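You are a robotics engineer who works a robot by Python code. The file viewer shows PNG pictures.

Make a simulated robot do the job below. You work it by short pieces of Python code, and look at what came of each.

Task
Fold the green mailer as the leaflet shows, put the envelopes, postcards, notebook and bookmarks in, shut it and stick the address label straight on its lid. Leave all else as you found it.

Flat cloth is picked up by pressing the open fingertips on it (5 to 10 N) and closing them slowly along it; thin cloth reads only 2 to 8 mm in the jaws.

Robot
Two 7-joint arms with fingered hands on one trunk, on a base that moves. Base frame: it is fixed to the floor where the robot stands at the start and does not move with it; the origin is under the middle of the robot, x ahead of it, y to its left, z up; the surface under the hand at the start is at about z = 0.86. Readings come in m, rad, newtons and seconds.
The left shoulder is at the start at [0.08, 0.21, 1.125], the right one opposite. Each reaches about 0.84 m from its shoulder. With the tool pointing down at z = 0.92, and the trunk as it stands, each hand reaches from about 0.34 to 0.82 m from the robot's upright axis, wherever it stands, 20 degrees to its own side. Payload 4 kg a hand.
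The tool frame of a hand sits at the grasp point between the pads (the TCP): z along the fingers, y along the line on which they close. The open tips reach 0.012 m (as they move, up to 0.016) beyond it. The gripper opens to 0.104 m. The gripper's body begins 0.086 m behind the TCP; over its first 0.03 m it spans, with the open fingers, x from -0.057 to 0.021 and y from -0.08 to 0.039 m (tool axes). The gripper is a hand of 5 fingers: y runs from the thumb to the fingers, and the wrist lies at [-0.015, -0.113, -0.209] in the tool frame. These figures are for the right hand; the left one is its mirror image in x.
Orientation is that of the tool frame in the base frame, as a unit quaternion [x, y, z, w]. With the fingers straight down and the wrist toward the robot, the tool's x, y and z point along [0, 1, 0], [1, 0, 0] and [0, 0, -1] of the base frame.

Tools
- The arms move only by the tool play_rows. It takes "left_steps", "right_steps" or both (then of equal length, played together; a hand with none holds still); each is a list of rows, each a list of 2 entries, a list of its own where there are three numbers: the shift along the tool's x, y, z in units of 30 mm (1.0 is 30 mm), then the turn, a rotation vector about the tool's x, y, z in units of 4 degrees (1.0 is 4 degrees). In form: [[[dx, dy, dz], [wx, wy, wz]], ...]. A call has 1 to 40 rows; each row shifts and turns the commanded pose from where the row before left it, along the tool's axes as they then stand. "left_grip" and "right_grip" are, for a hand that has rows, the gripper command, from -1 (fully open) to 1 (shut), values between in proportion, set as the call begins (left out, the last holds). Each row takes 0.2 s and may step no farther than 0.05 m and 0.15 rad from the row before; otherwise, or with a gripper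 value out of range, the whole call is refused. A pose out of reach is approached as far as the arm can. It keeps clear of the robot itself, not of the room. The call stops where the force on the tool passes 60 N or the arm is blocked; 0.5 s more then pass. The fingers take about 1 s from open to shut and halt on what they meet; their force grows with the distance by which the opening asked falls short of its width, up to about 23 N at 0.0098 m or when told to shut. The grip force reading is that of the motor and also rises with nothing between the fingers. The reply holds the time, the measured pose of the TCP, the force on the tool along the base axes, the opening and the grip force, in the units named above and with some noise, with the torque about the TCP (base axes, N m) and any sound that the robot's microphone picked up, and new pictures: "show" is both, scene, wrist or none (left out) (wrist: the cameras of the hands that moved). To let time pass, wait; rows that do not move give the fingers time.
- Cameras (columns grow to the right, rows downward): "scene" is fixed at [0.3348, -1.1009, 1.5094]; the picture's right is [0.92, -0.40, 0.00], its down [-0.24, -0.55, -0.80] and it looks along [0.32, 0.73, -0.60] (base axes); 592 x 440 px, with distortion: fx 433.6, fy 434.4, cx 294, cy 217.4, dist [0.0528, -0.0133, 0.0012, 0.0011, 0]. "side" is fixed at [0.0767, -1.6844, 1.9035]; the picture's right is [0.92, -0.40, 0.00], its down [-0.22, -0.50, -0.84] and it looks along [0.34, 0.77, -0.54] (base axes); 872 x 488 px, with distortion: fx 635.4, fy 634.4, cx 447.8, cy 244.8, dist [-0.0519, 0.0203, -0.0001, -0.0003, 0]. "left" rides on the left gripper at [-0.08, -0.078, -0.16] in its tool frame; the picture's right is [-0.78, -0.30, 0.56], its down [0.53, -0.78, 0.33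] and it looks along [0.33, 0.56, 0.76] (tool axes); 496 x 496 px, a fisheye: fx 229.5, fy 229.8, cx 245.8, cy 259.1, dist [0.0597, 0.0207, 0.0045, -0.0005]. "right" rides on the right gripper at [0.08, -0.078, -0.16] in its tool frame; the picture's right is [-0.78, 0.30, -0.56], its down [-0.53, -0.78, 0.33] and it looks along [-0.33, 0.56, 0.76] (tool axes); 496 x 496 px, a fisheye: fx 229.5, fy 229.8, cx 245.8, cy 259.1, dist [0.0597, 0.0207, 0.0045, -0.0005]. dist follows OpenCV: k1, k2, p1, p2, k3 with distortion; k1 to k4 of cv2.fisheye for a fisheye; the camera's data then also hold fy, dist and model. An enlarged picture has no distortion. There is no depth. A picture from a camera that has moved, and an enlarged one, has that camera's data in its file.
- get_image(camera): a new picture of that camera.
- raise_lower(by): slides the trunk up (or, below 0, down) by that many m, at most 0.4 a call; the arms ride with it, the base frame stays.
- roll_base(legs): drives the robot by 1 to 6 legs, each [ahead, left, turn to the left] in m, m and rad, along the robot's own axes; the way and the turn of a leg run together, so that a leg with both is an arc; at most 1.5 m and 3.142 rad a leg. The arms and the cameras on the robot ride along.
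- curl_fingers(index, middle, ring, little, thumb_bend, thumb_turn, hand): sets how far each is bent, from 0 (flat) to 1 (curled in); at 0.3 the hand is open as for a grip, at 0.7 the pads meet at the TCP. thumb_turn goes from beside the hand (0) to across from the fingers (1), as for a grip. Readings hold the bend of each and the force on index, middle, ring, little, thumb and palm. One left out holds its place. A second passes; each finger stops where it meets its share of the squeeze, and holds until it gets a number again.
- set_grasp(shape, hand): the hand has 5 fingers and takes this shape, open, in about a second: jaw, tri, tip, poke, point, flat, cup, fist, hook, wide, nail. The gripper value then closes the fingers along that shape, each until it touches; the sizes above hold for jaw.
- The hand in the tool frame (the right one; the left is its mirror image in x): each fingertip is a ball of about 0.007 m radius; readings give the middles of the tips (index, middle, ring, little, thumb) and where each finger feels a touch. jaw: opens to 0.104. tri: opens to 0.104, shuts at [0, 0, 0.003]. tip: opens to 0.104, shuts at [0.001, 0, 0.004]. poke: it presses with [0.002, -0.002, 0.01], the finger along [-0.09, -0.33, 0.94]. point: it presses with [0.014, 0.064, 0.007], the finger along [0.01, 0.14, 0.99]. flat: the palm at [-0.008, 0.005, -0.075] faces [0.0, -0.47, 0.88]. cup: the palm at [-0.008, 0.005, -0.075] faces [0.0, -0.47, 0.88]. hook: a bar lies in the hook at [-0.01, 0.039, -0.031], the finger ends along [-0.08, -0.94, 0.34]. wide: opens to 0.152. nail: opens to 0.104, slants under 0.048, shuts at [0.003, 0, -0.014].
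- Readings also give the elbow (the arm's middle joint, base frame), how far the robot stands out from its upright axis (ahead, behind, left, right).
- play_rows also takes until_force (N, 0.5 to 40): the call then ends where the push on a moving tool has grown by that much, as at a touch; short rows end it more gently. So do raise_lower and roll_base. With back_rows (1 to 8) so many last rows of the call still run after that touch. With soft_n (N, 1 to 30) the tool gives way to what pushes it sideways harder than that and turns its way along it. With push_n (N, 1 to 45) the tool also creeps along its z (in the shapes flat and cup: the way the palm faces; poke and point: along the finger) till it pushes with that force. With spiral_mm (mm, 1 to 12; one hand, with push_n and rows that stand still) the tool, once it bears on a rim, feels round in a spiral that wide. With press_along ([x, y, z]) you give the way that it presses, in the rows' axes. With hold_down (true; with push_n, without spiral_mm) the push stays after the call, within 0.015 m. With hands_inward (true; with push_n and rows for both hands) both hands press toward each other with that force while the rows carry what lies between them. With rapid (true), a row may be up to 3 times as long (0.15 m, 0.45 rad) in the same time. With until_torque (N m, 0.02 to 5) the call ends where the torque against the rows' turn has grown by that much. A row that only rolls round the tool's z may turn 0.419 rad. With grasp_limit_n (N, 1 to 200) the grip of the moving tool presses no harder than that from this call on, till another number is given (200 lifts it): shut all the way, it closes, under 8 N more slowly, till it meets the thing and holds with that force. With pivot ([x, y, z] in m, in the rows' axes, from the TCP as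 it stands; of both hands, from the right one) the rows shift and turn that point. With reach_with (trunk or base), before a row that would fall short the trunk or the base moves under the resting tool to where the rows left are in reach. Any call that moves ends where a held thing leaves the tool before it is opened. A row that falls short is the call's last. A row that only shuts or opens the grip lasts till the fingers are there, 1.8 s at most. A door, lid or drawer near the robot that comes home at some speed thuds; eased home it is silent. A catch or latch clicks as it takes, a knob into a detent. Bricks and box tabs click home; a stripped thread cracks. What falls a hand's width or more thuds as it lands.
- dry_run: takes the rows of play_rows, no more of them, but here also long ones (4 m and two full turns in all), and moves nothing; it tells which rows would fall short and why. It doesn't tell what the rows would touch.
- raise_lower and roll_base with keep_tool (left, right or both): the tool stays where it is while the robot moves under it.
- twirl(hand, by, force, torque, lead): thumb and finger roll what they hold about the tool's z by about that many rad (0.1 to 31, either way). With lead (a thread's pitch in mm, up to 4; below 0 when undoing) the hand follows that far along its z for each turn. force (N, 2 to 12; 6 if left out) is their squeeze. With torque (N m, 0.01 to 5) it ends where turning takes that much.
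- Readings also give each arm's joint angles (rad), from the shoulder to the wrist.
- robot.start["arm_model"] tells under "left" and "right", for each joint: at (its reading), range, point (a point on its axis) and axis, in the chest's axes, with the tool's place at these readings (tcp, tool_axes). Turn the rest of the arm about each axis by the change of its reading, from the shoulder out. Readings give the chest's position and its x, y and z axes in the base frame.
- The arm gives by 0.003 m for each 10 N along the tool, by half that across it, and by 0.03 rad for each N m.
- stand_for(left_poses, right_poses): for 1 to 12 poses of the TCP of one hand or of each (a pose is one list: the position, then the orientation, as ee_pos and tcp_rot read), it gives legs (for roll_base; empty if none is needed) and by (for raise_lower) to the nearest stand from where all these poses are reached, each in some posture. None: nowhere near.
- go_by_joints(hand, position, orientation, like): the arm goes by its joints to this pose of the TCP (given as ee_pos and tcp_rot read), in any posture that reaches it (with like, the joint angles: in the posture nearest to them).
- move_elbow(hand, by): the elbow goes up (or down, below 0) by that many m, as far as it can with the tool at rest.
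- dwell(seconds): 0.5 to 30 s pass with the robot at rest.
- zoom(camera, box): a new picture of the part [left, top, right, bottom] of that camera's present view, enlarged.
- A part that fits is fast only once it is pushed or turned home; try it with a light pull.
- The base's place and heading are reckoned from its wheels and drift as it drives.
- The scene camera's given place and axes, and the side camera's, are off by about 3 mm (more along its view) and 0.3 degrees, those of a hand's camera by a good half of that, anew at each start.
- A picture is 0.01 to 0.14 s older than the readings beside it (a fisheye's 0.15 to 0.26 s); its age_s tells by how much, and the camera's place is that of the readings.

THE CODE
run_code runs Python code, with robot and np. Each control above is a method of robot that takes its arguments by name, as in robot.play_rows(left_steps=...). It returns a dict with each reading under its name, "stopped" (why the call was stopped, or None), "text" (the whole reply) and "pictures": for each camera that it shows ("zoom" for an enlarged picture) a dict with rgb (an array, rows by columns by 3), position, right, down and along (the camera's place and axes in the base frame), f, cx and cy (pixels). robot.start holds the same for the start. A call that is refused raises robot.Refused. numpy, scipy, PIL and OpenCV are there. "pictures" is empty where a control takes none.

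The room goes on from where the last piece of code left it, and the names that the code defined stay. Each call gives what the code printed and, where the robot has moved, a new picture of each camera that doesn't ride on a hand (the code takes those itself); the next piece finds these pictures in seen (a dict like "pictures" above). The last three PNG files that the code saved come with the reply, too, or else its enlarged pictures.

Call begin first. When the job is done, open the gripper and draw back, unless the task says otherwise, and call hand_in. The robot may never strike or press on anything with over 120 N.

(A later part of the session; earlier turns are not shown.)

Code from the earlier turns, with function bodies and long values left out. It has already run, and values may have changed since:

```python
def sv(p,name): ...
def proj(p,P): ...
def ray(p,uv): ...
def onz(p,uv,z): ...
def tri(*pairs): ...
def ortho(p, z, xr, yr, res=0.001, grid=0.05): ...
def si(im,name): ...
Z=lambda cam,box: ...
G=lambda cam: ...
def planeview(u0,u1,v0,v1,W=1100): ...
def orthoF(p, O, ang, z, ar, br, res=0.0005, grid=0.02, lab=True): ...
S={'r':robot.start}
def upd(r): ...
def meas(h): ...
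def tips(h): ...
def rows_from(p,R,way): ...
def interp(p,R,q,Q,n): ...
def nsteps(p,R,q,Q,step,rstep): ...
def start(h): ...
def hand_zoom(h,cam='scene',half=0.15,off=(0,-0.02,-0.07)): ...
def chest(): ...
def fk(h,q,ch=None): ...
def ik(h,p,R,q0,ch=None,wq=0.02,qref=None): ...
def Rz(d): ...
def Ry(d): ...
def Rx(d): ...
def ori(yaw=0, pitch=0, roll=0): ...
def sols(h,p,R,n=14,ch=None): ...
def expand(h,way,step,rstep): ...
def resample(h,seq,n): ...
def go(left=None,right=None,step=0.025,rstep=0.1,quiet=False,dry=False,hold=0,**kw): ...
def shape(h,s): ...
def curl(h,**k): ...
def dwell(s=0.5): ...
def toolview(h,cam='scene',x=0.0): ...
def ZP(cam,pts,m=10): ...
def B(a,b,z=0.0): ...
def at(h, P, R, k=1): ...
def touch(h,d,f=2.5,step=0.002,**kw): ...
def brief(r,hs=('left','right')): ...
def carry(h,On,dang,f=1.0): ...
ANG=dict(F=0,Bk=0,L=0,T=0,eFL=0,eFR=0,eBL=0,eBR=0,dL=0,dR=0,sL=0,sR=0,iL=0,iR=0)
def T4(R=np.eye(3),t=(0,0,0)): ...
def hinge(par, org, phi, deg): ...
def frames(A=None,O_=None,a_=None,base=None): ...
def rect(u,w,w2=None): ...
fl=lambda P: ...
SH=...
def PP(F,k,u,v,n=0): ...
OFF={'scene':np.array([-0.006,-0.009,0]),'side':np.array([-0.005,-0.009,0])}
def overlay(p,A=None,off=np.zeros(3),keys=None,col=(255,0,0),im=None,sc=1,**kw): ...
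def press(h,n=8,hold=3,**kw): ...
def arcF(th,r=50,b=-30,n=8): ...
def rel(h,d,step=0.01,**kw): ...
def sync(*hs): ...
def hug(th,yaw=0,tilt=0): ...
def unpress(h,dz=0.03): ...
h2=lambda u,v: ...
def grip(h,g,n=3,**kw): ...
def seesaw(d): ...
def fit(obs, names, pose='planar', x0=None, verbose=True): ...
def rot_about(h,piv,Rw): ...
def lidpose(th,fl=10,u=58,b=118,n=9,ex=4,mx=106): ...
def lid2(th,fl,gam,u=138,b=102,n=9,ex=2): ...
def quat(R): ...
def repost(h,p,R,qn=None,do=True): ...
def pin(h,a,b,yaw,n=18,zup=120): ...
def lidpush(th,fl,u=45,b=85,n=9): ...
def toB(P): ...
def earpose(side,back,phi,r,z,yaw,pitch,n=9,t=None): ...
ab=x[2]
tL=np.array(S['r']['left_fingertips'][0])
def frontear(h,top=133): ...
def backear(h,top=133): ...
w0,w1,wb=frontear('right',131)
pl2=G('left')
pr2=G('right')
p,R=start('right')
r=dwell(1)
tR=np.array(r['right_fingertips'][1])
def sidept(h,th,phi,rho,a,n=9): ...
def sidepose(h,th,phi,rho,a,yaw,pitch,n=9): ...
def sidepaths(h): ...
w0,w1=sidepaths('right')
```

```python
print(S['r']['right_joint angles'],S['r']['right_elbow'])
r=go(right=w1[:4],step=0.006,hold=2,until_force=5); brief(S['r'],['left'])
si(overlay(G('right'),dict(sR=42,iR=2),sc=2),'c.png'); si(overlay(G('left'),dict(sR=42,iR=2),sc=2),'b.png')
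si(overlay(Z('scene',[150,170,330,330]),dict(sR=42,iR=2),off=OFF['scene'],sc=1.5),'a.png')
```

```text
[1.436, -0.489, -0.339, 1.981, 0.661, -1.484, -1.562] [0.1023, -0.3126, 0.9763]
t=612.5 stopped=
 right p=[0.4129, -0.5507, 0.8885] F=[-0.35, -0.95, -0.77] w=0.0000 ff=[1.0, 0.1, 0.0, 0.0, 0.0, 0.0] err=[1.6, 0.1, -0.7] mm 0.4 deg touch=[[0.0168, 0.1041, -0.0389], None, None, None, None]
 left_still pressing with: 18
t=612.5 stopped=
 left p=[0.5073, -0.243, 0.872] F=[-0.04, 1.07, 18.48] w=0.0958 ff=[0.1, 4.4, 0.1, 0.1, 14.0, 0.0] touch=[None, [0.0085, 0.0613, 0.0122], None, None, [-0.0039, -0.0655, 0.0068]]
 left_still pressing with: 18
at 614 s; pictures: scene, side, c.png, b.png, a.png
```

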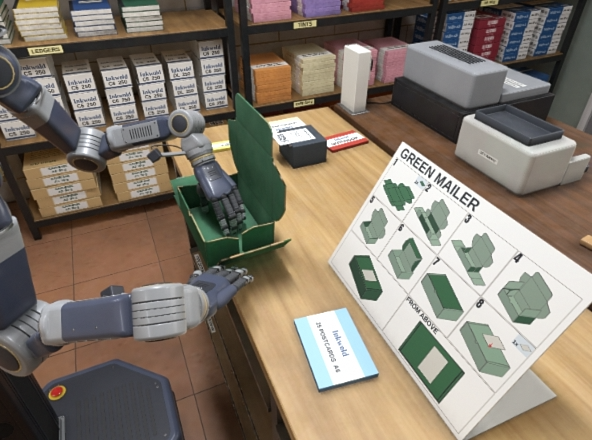

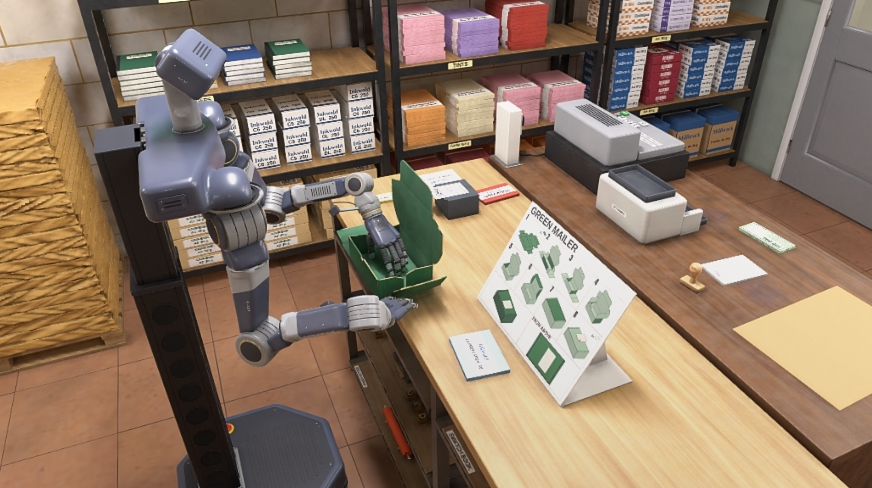

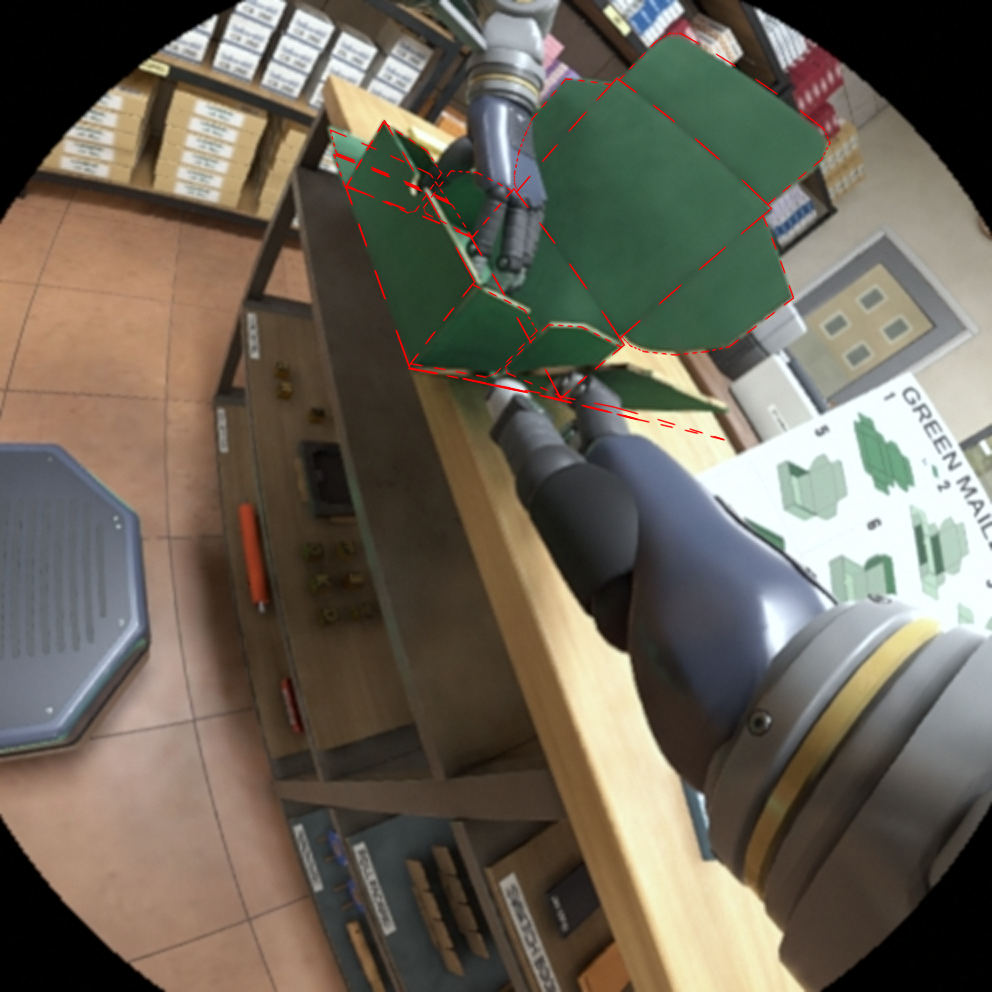

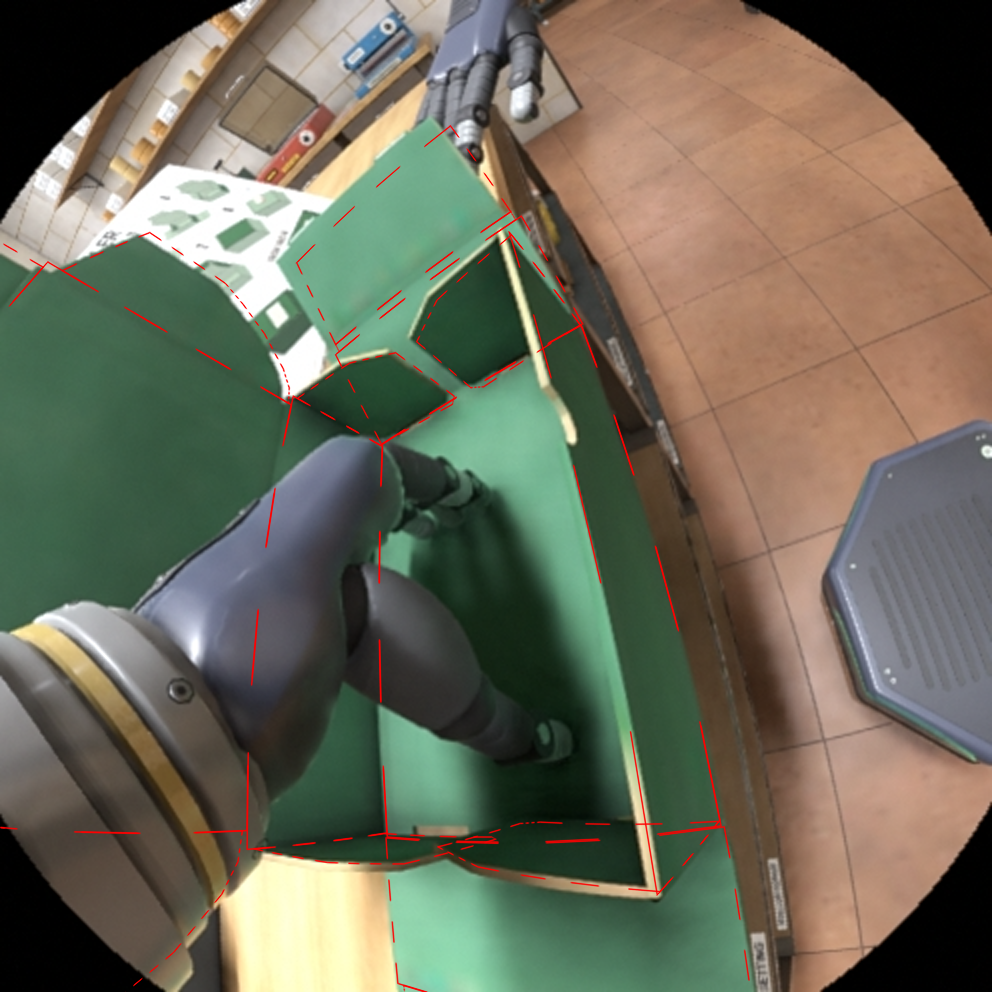

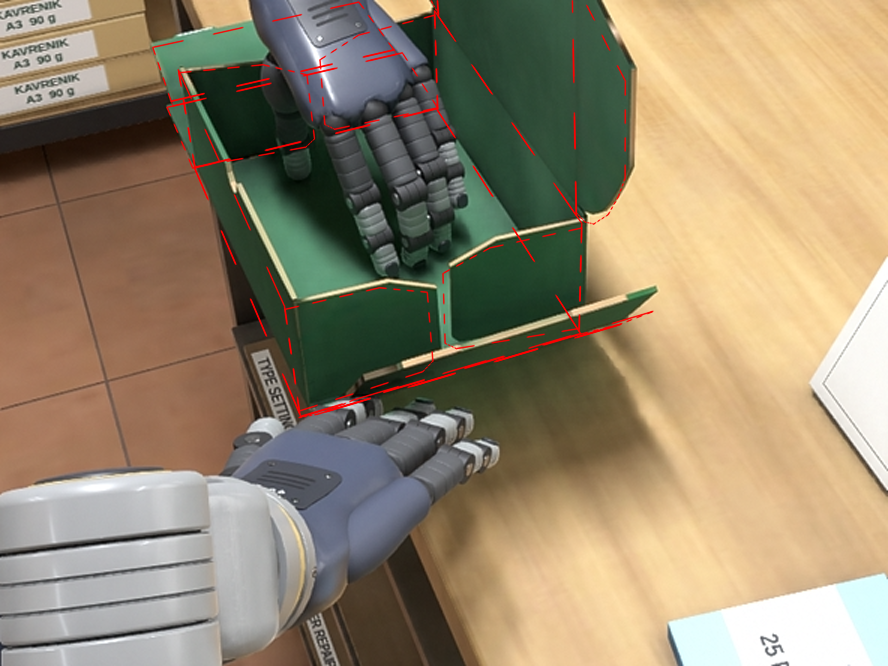

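```python
print(SH)
a=ZP('scene',[180,150,360,330]) if False else None
p=G('scene'); print(proj(p,[B(0,0,0),B(0,-200,100),B(78,0,300)]))
sv(p,'scene.png'); sv(G('right'),'r.png'); sv(G('left'),'l.png')
brief(S['r'])
```

```text
{'base': [(-78, -121), (78, -121), (78, 121), (-78, 121)], 'F': [(0, -119), (72, -119), (72, 119), (0, 119)], 'Bk': [(0, -119), (73, -119), (73, 119), (0, 119)], 'L': [(0, -111.5), (151, -111.5), (151, 111.5), (0, 111.5)], 'T': [(0, -107), (49, -107), (62, -101), (67, -89), (67, 89), (62, 101), (49, 107), (0, 107)], 'eFL': [(0, 2), (68, 2), (74, 7), (74, 54), (49, 66), (0, 70)], 'eFR': [(0, -2), (68, -2), (74, -7), (74, -54), (49, -66), (0, -70)], 'eBL': [(0, -2), (68, -2), (74, -7), (74, -54), (49, -66), (0, -70)], 'eBR': [(0, 2), (68, 2), (74, 7), (74, 54), (49, 66), (0, 70)], 'dL': [(0, -2), (12, -4), (24, -11), (43, -30), (56, -50), (64, -66), (64, -121), (0, -143)], 'dR': [(0, 2), (12, 4), (24, 11), (43, 30), (56, 50), (64, 66), (64, 121), (0, 143)], 'sL': [(0, -79), (73.5, -79), (73.5, 79), (0, 79)], 'sR': [(0, -79), (73.5, -79), (73.5, 79), (0, 79)], 'mL': [(0, -75), (6, -75), (6, 75), (0, 75)], 'mR': [(0, -75), (6, -75), (6, 75), (0, 75)], 'iL': [(0, -75), (71, -72), (71, 72), (0, 75)], 'iR': [(0, -75), (71, -72), (71, 72), (0, 75)]}
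[[225.2627141  226.36459526]
 [251.13580577 242.78204404]
 [247.52533901 102.89523903]]
t=612.5 stopped=
 left p=[0.5073, -0.243, 0.872] F=[-0.04, 1.07, 18.48] w=0.0958 ff=[0.1, 4.4, 0.1, 0.1, 14.0, 0.0] touch=[None, [0.0085, 0.0613, 0.0122], None, None, [-0.0039, -0.0655, 0.0068]]
 right p=[0.4129, -0.5507, 0.8885] F=[-0.35, -0.95, -0.77] w=0.0000 ff=[1.0, 0.1, 0.0, 0.0, 0.0, 0.0] err=[1.6, 0.1, -0.7] mm 0.4 deg touch=[[0.0168, 0.1041, -0.0389], None, None, None, None]
 left_still pressing with: 18
at 616 s; pictures: scene.png, r.png, l.png
```

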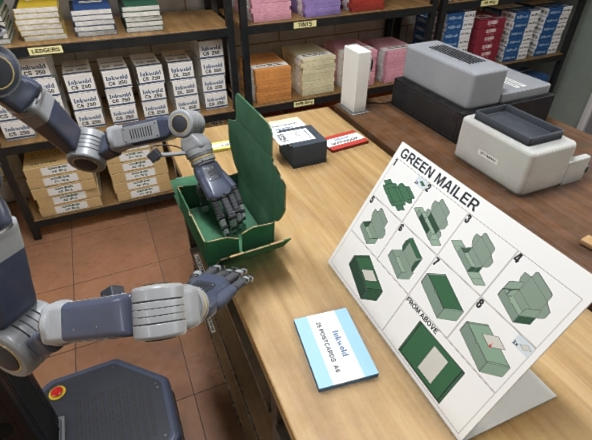

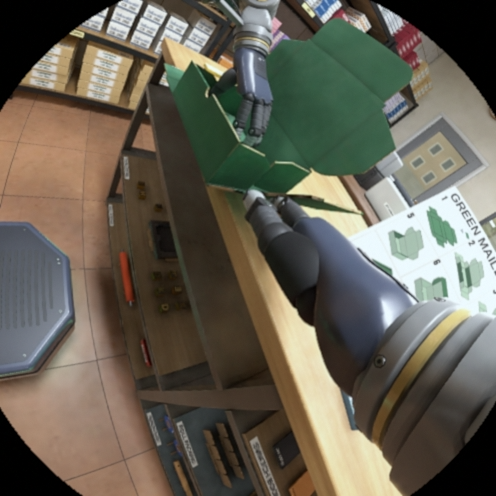

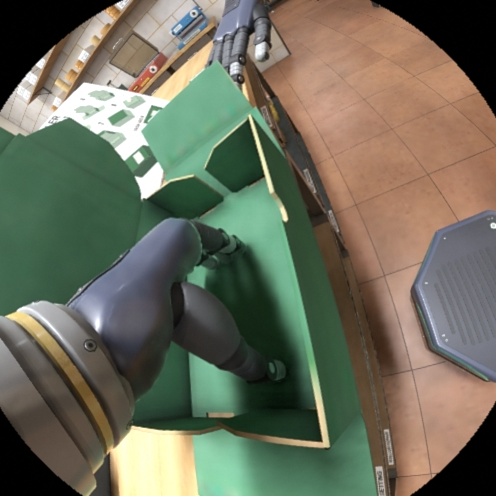

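```python
w0,w1=sidepaths('right')
r=go(right=w1[4:6],step=0.008,rstep=0.06,until_force=5)
pl=G('left'); pr=G('right')
A={'sR':70,'iR':3}
si(overlay(pl,A,sc=2,keys=['sR','iR','eFR','eBR','F','Bk','dR']),'l.png'); si(overlay(pr,A,sc=2,keys=['sR','iR','F','Bk','dR']),'r.png')
z=Z('scene',[160,150,340,320]); sv(z,'z.png')
```

```text
t=622.6 stopped=
 right p=[0.497, -0.5363, 0.936] F=[0.4, -1.1, -0.5] w=0.0000 ff=[0.1, 1.1, 0.0, 0.0, 0.0, 0.0] err=[2.3, 0.8, -1.9] mm 0.3 deg touch=[None, [-0.0069, 0.1159, -0.0217], None, None, None]
 left_still pressing with: 18
at 624 s; pictures: scene, side, l.png, r.png, z.png
```

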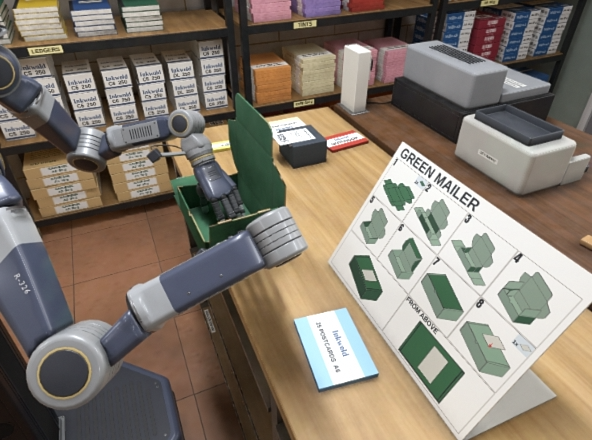

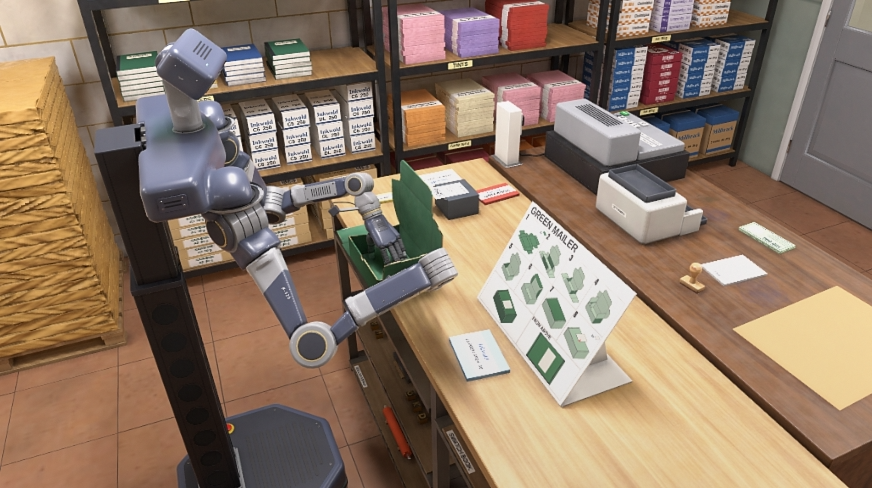

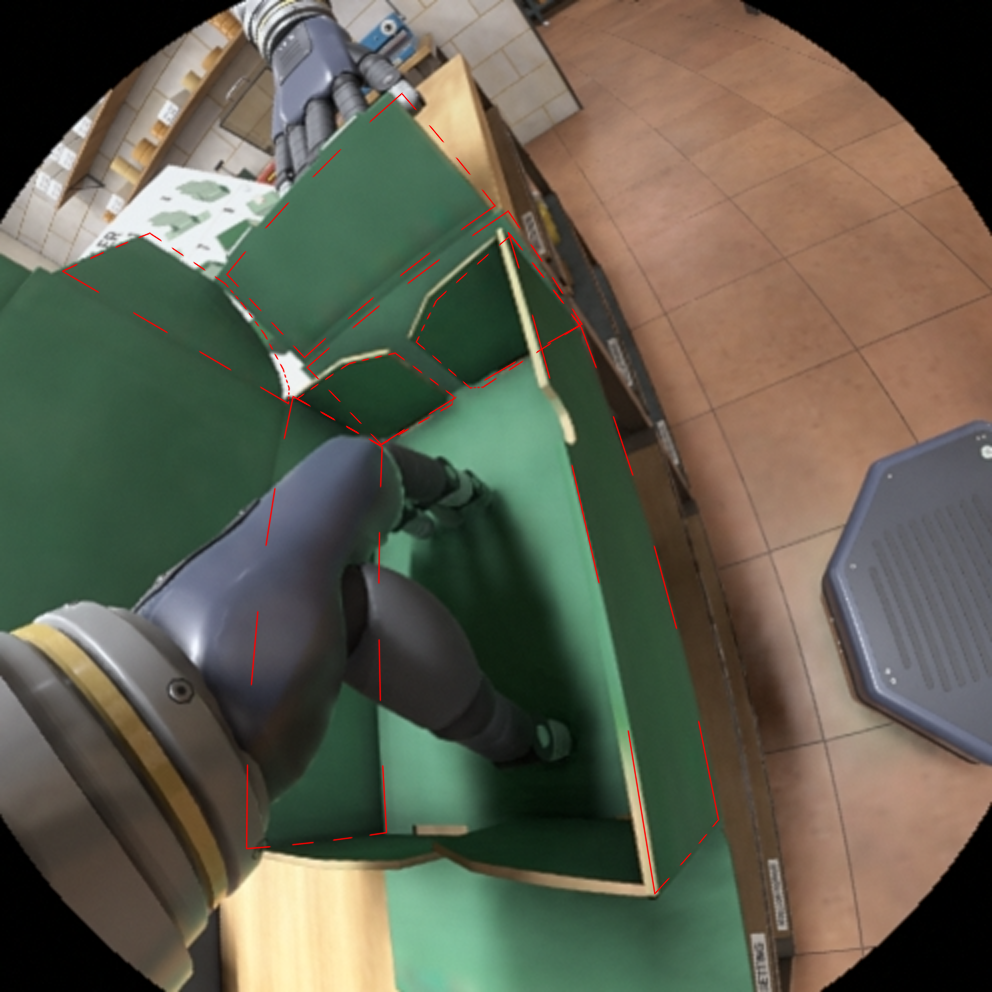

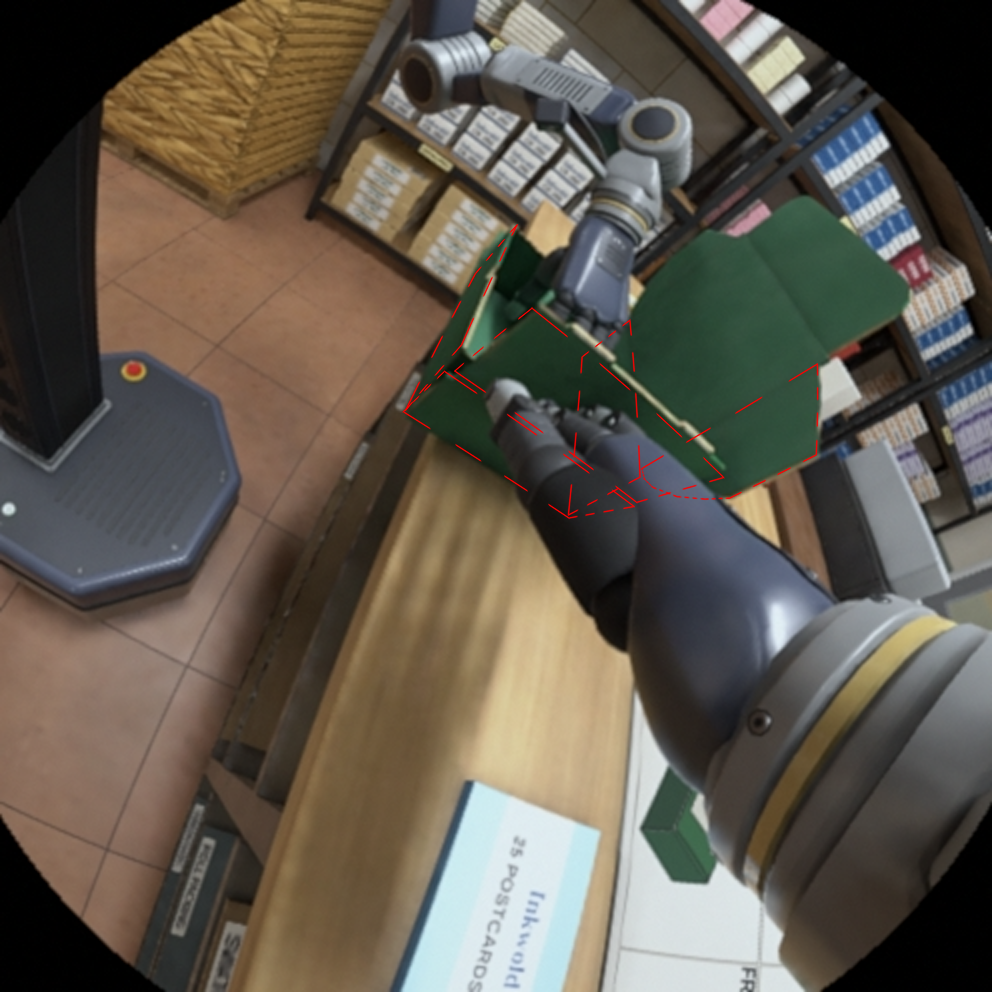

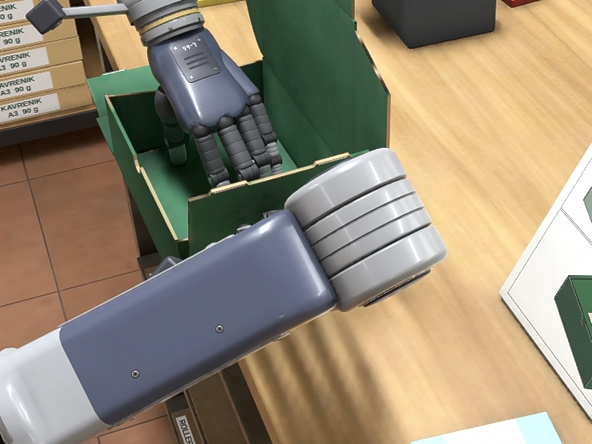

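```python
w=[w1[6]]+[sidepose('right',89,ph,35,-8,88,pt) for ph,pt in ((15,5),(30,3),(45,0))]
r=go(right=w,step=0.005,rstep=0.05,until_force=7,hold=2)
pl=G('left'); pr=G('right')
A={'sR':89,'iR':45}
si(overlay(pl,A,sc=2,keys=['sR','iR','eFR','eBR','F','Bk','dR']),'l.png'); si(overlay(pr,A,sc=2,keys=['sR','iR','F','Bk','dR']),'r.png')
z=Z('scene',[160,150,340,320]); sv(z,'z.png')
```

```text
t=629.6 stopped=
 right p=[0.4986, -0.4732, 0.9533] F=[0.15, -2.31, 1.69] w=0.0000 ff=[0.0, 3.0, 0.1, 0.0, 0.0, 0.0] err=[-0.5, 2.2, 1.3] mm 0.6 deg touch=[None, [-0.0086, 0.111, -0.0151], None, None, None]
 left_still pressing with: 18
at 631 s; pictures: scene, side, l.png, r.png, z.png
```

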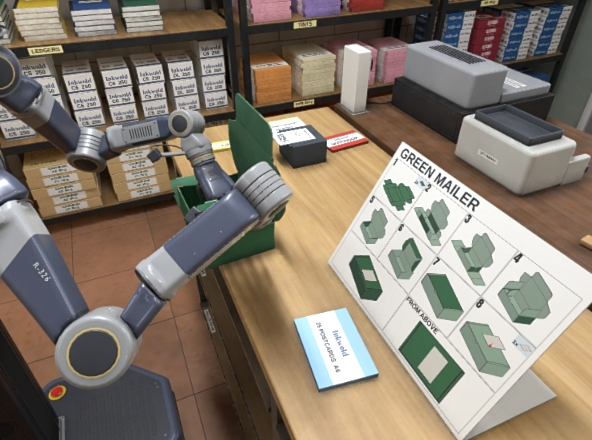

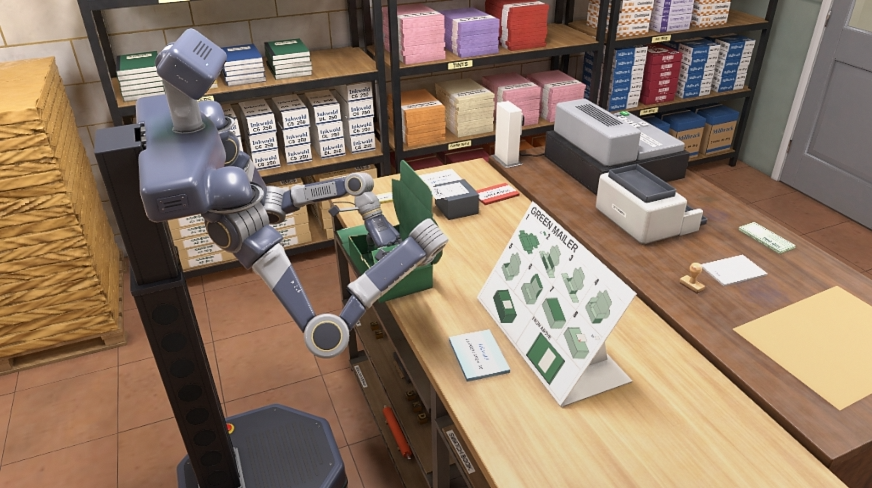

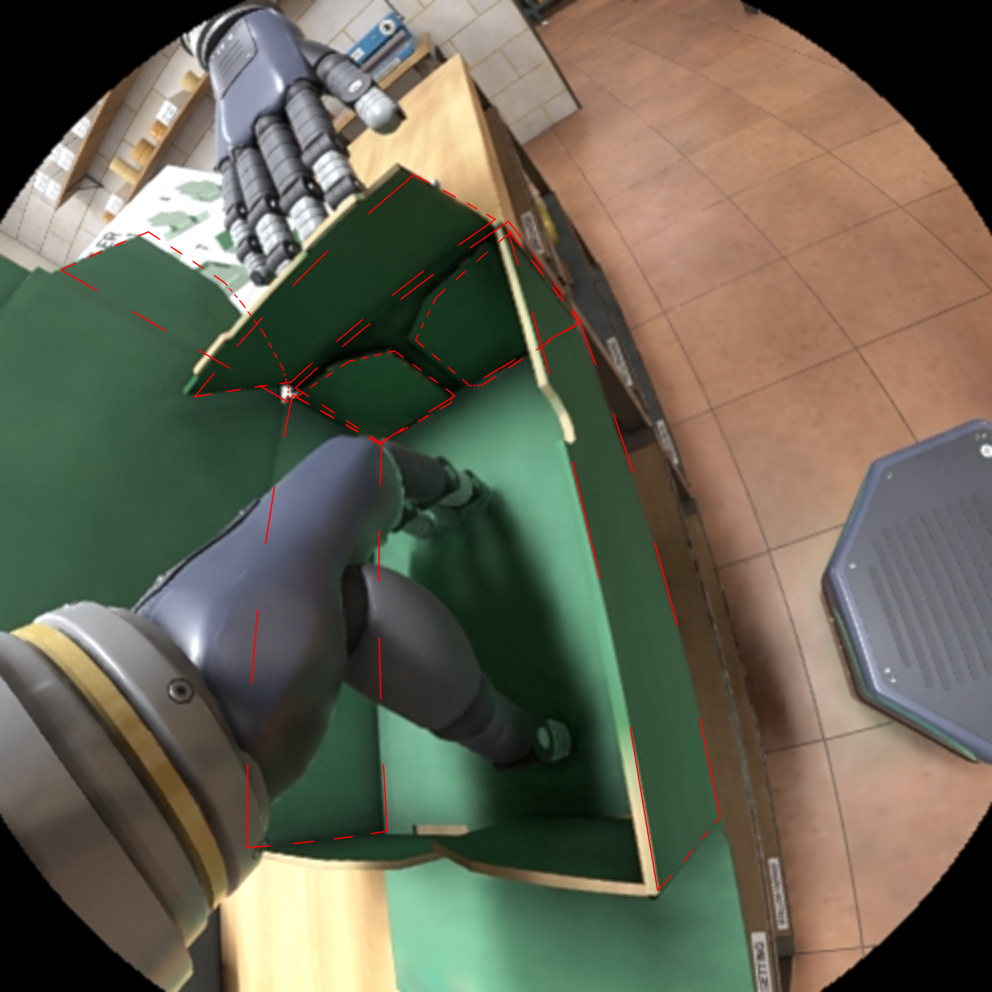

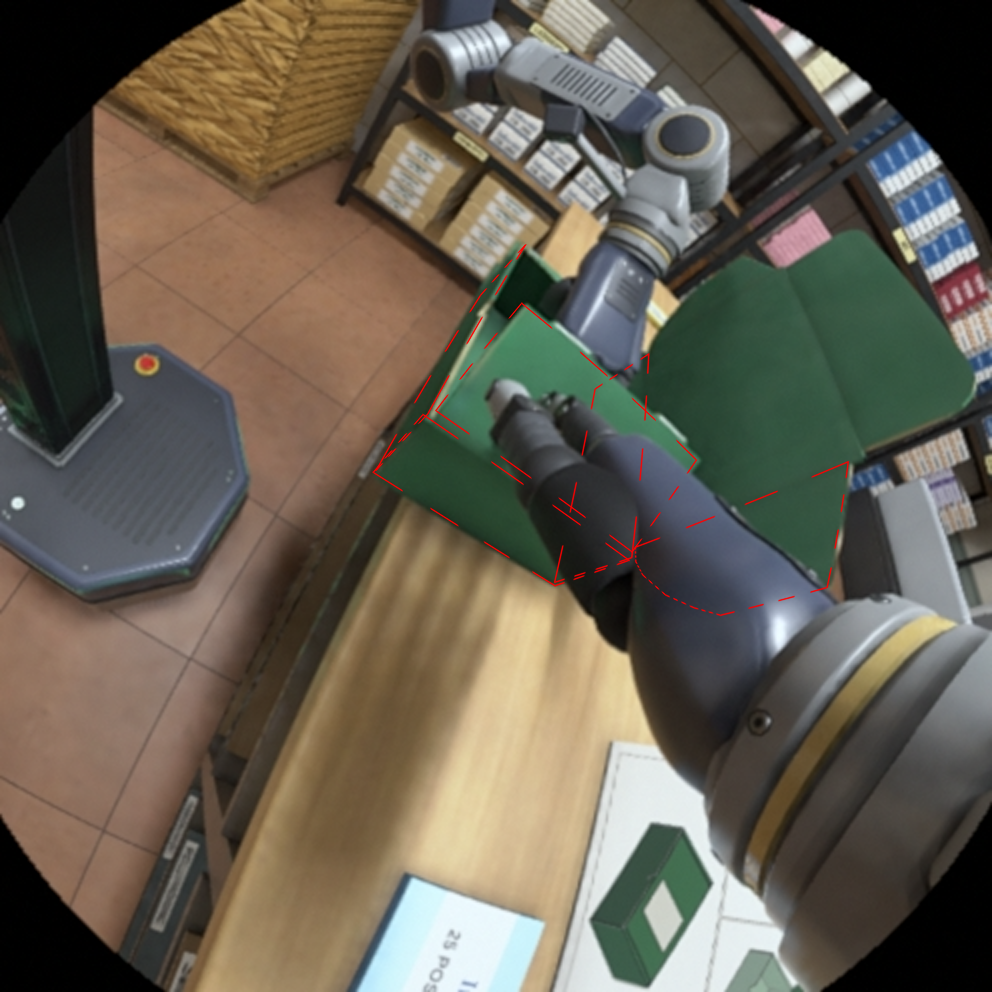

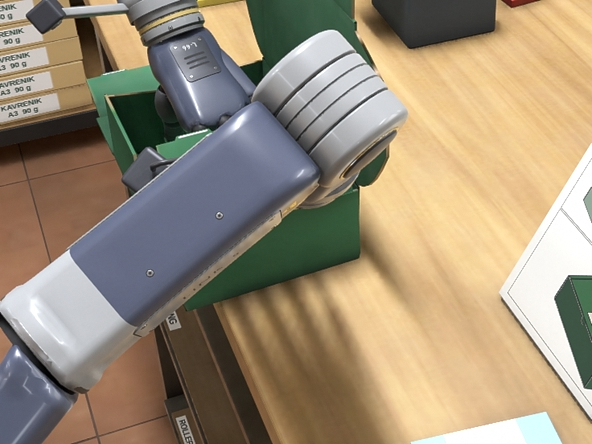

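```python
w=[sidepose('right',90,ph,35,-8,88,pt) for ph,pt in ((60,-3),(75,-6),(90,-10))]
r=go(right=w,step=0.004,rstep=0.05,until_force=6,hold=2)
brief(r,['left'])
pl=G('left'); pr=G('right')
A={'sR':90,'iR':90}
si(overlay(pl,A,sc=2,keys=['sR','iR','eFR','eBR','F','Bk','dR']),'l.png'); si(overlay(pr,A,sc=2,keys=['sR','iR','F','Bk','dR']),'r.png')
z=ZP('right',[B(-80,-125,75),B(-80,-90,90),B(-70,-130,50)],m=15); sv(z,'z.png')
```

```text
t=634.9 stopped=
 right p=[0.4994, -0.4561, 0.9478] F=[-0.13, -1.47, 2.18] w=0.0000 ff=[0.1, 2.5, 0.1, 0.1, 0.1, 0.0] err=[0.7, 0.6, 0.8] mm 0.6 deg touch=[None, [-0.0108, 0.1089, -0.0161], None, None, None]
 left_still pressing with: 18
t=634.9 stopped=
 left p=[0.5069, -0.2426, 0.8732] F=[0.06, 2.15, 17.48] w=0.0940 ff=[0.0, 6.0, 0.0, 0.0, 11.3, 0.0] touch=[None, [0.0075, 0.0631, 0.012], None, None, [-0.0047, -0.0658, 0.0071]]
 left_still pressing with: 18
at 636 s; pictures: scene, side, l.png, r.png, z.png
```

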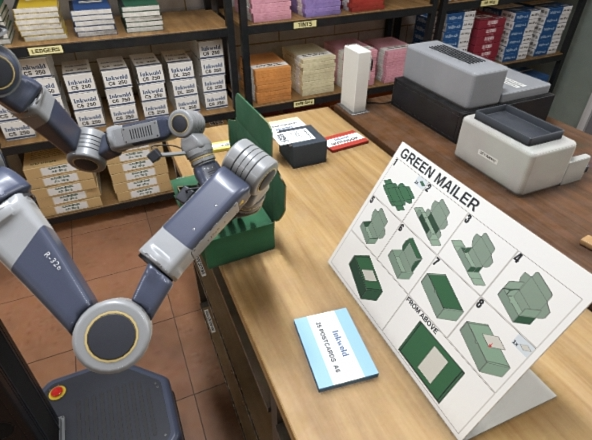

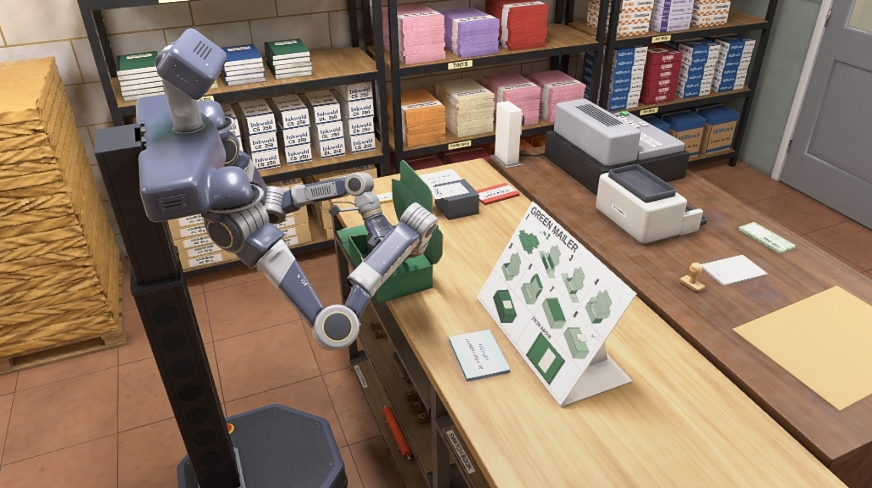

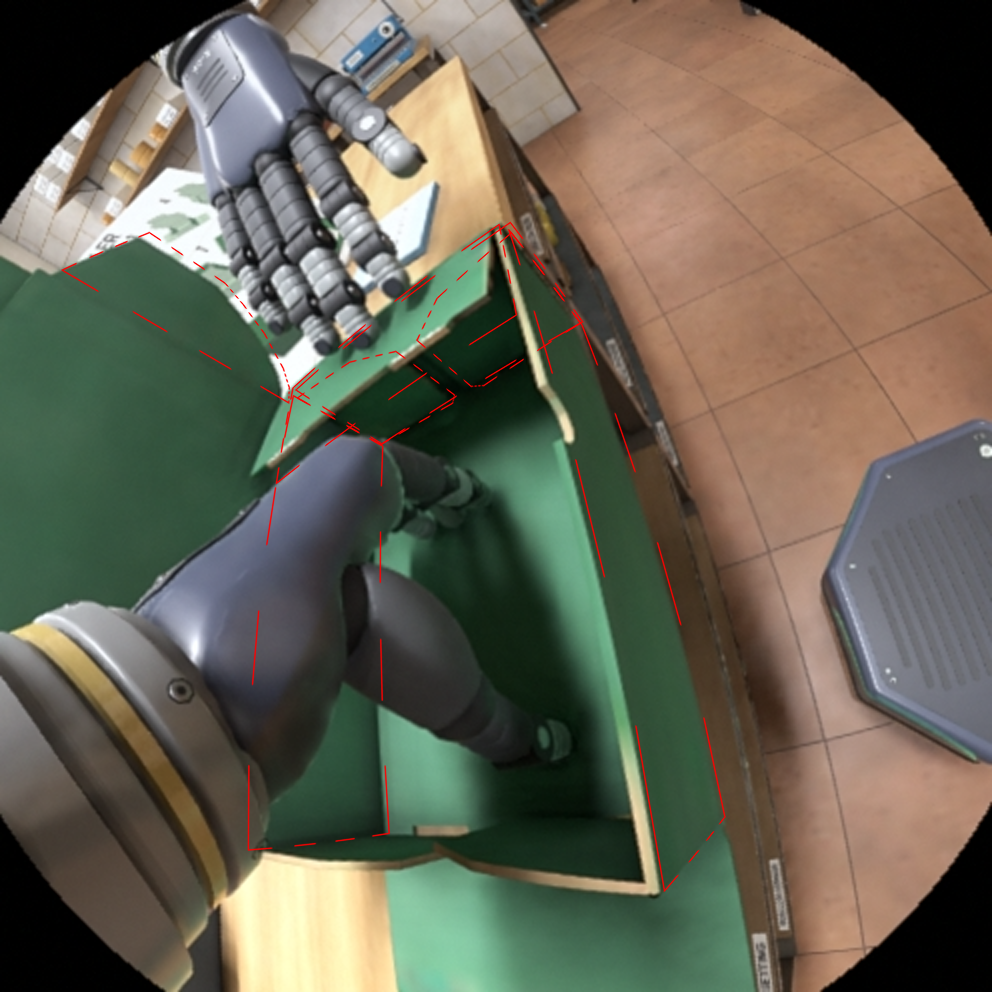

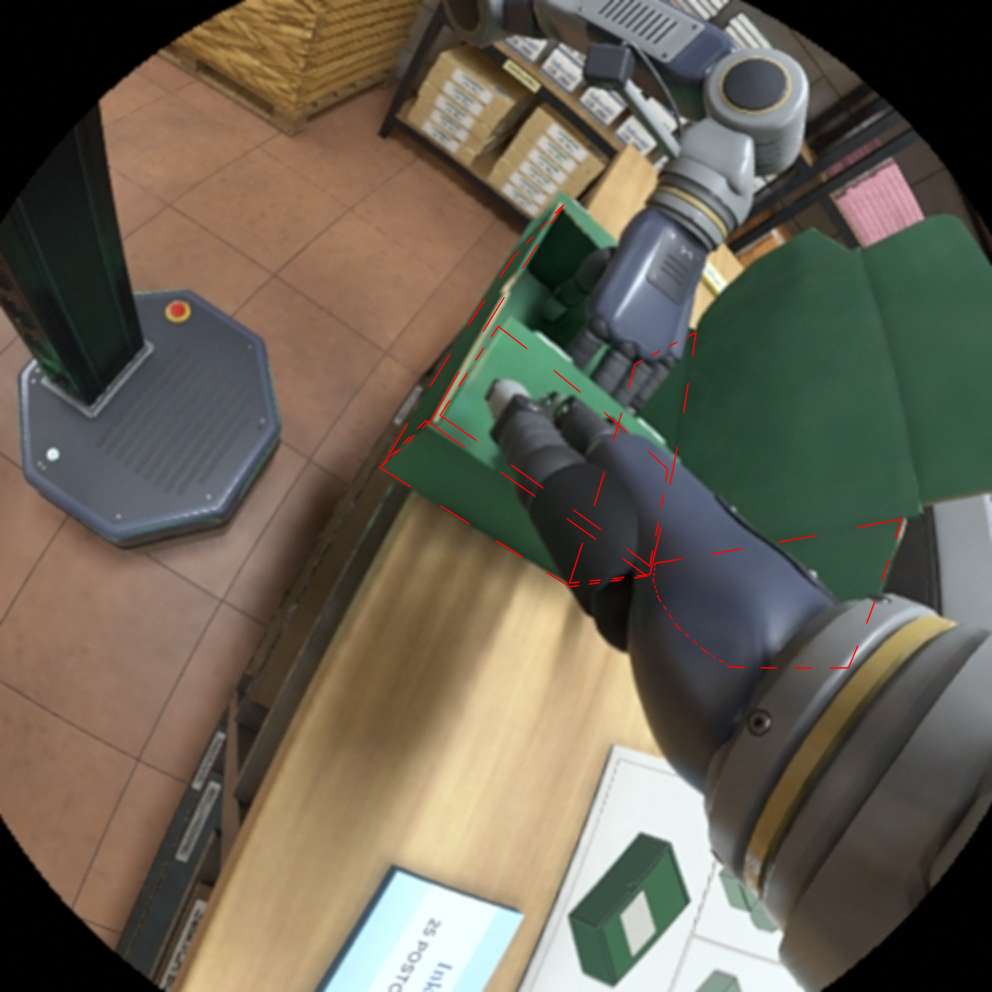

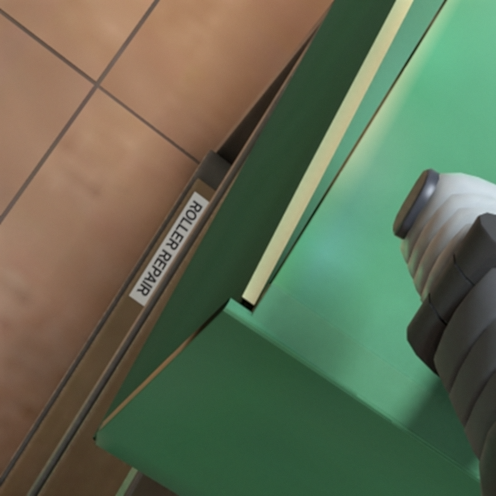

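```python
dwell(2)
w=[sidepose('right',th,ph,35,-8,88,pt) for th,ph,pt in ((88,75,-6),(75,62,-3),(60,52,0),(48,40,0))]
r=go(right=w,step=0.006,rstep=0.05,hold=1)
p,R=start('right'); r=go(right=(p+[0,-0.02,0.02],R),step=0.01,hold=2)
pl=G('left'); pr=G('right')
A={'sR':55,'iR':50}
si(overlay(pl,A,sc=2,keys=['sR','iR','eFR','eBR','F','Bk','dR']),'l.png'); si(overlay(pr,A,sc=2,keys=['sR','iR','F','Bk','dR']),'r.png')
```

```text
t=644.5 stopped=
 right p=[0.5014, -0.5563, 0.9356] F=[-0.5, -0.5, 0.2] w=0.0000 ff=[0.1, 0.0, 0.0, 0.0, 0.0, 0.1] err=[1.0, -0.5, -0.7] mm 0.5 deg
 left_still pressing with: 18
t=645.6 stopped=
 right p=[0.5018, -0.5748, 0.9568] F=[0.59, 0.39, 0.22] w=0.0000 ff=[0.0, 0.0, 0.1, 0.0, 0.0, 0.0] err=[1.4, 1.0, 0.5] mm 0.4 deg
 left_still pressing with: 18
at 646 s; pictures: scene, side, l.png, r.png
```

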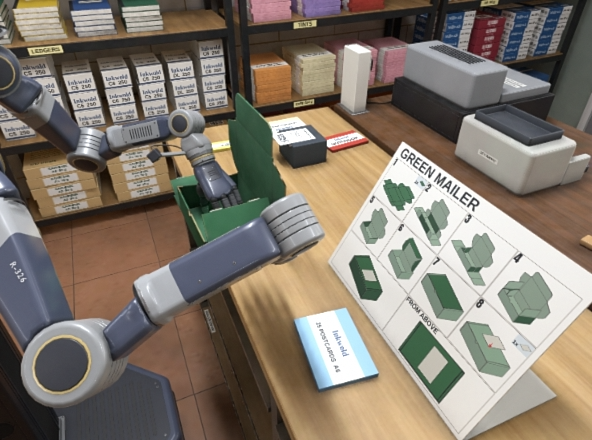

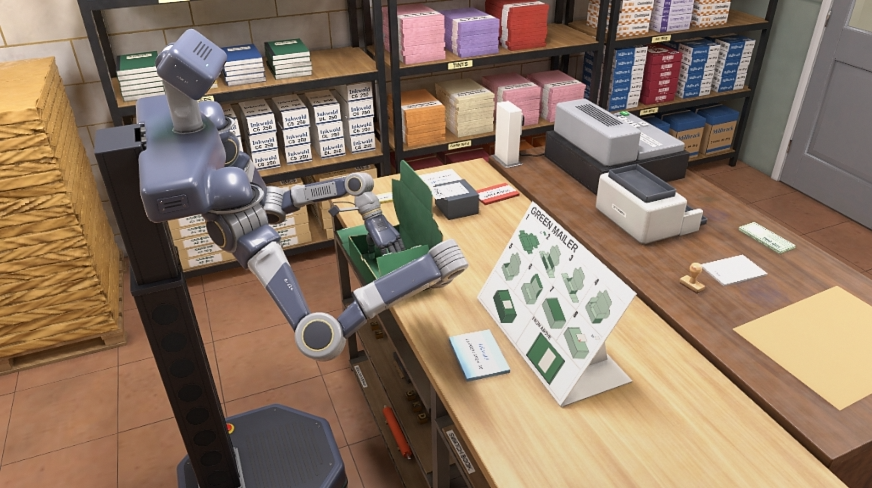

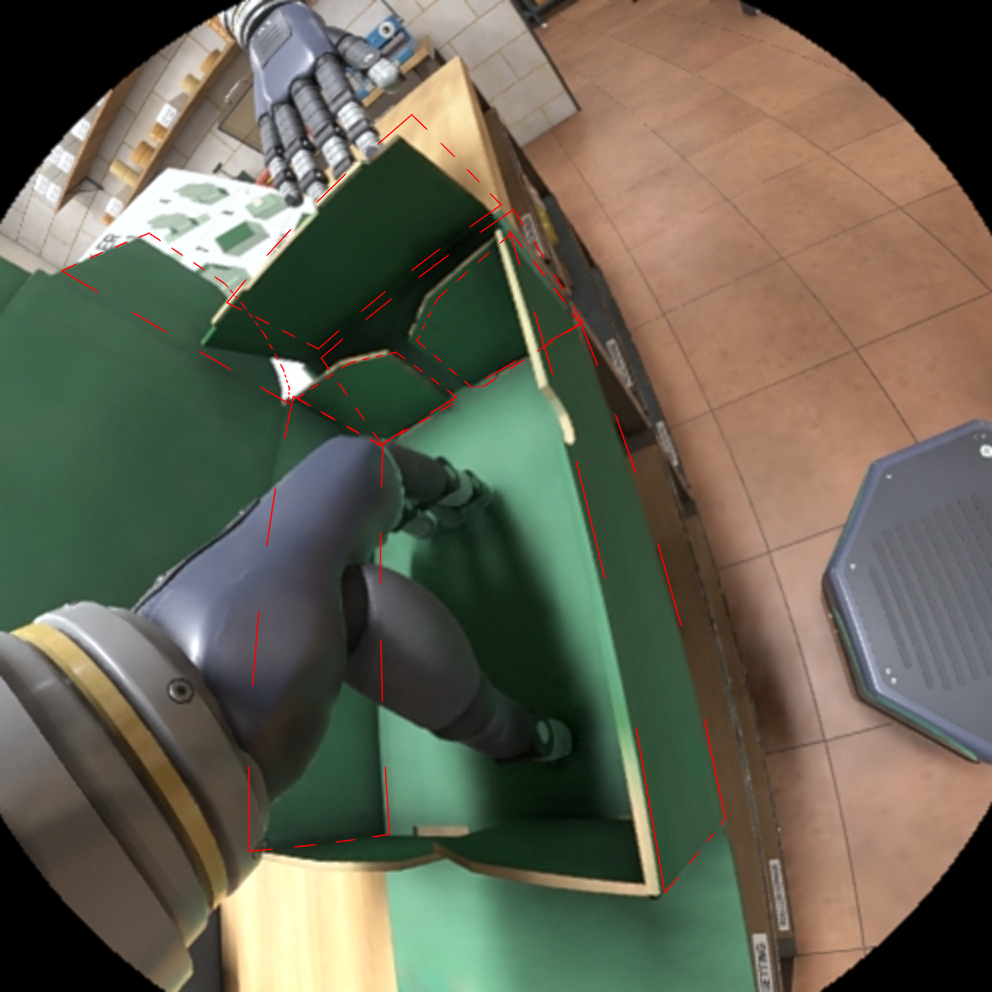

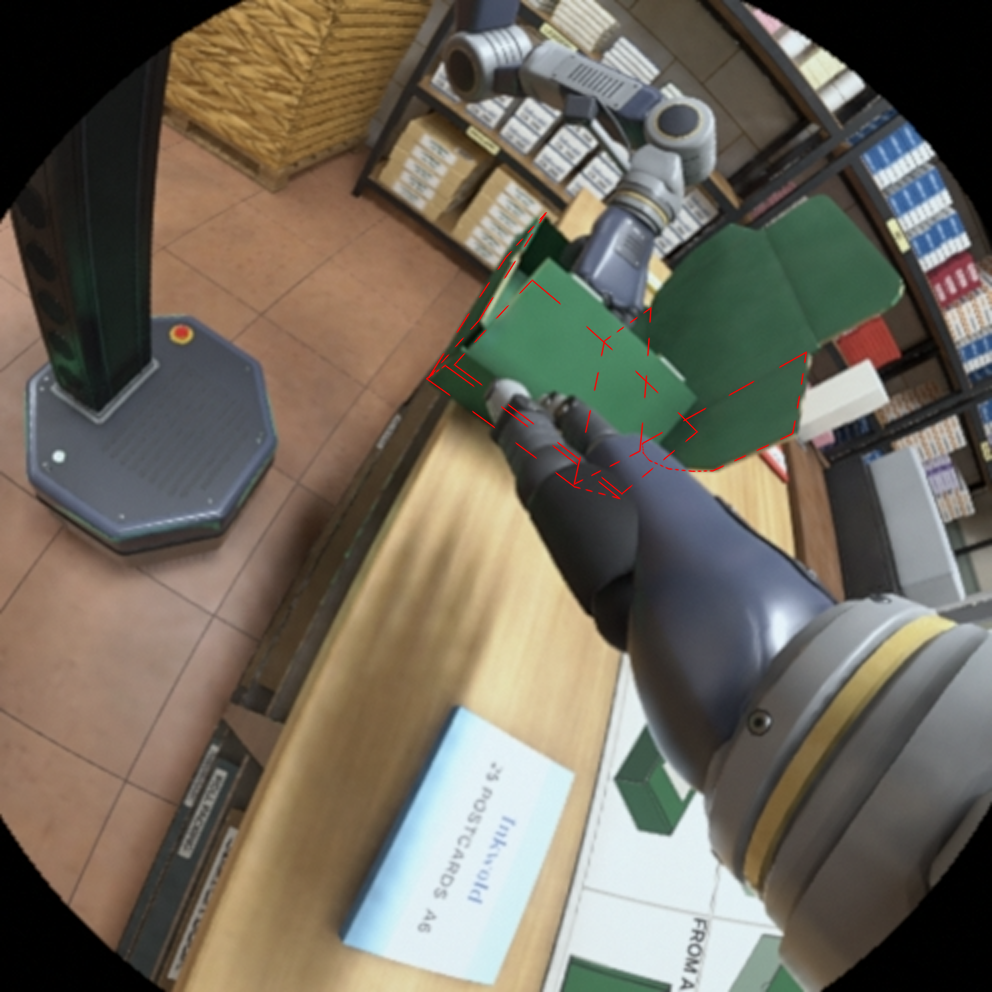

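```python
ANG['sR']=60; ANG['iR']=55
obs=[(pl,2,np.zeros(3),[('iR',71,-72,399,136),('iR',71,72,204,343),('F',72,-119,656,893),('F',72,119,499,231),('base',-78,121,722,820)]),
     (pr,2,np.zeros(3),[('iR',71,-72,549,258),('iR',71,72,696,396),('sR',73.5,-79,463,347),('base',-78,-121,430,378),('F',72,-119,547,214)])]
x,F=fit(obs,['sR','iR','F'],'planar')
x,F=fit(obs,['sR','iR','F'],'none')
print(S['r']['left_fingertips'])
z=ZP('left',[B(-80,-125,75),B(80,-125,75),B(-80,-110,0),B(80,-110,0)],m=10); sv(z,'z.png')
z=ZP('left',[B(-80,125,75),B(80,125,75),B(-80,100,0),B(80,100,0)],m=10); sv(z,'z2.png')
```

```text
pose [ 520.3 -265.9    1.4] {'sR': 69.4, 'iR': 50.5, 'F': 91.0} res [ 2.7 -0.1  0.1  0.6 -0.3 -2.5  2.6  3.2  1.1  3.1 -0.3 -0.5  3.1  2.9
  1.4 -2.   0.8  2.4 -0.4 -0.4]
pose [] {'sR': 70.2, 'iR': 50.3, 'F': 91.9} res [ 8.1 -3.4  2.1 -1.6 -1.8 -0.2  5.9  1.5  3.4  4.2 -3.1 -4.6  0.7 -0.2
 -1.5 -6.4 -2.  -0.1 -0.1 -0.2]
[[-0.0063, 0.0582, 0.0033], [0.0111, 0.0587, 0.0045], [0.0258, 0.0586, -0.0001], [0.0427, 0.0565, -0.0191], [-0.0005, -0.0596, 0.0013]]
at 648 s; pictures: z.png, z2.png
```

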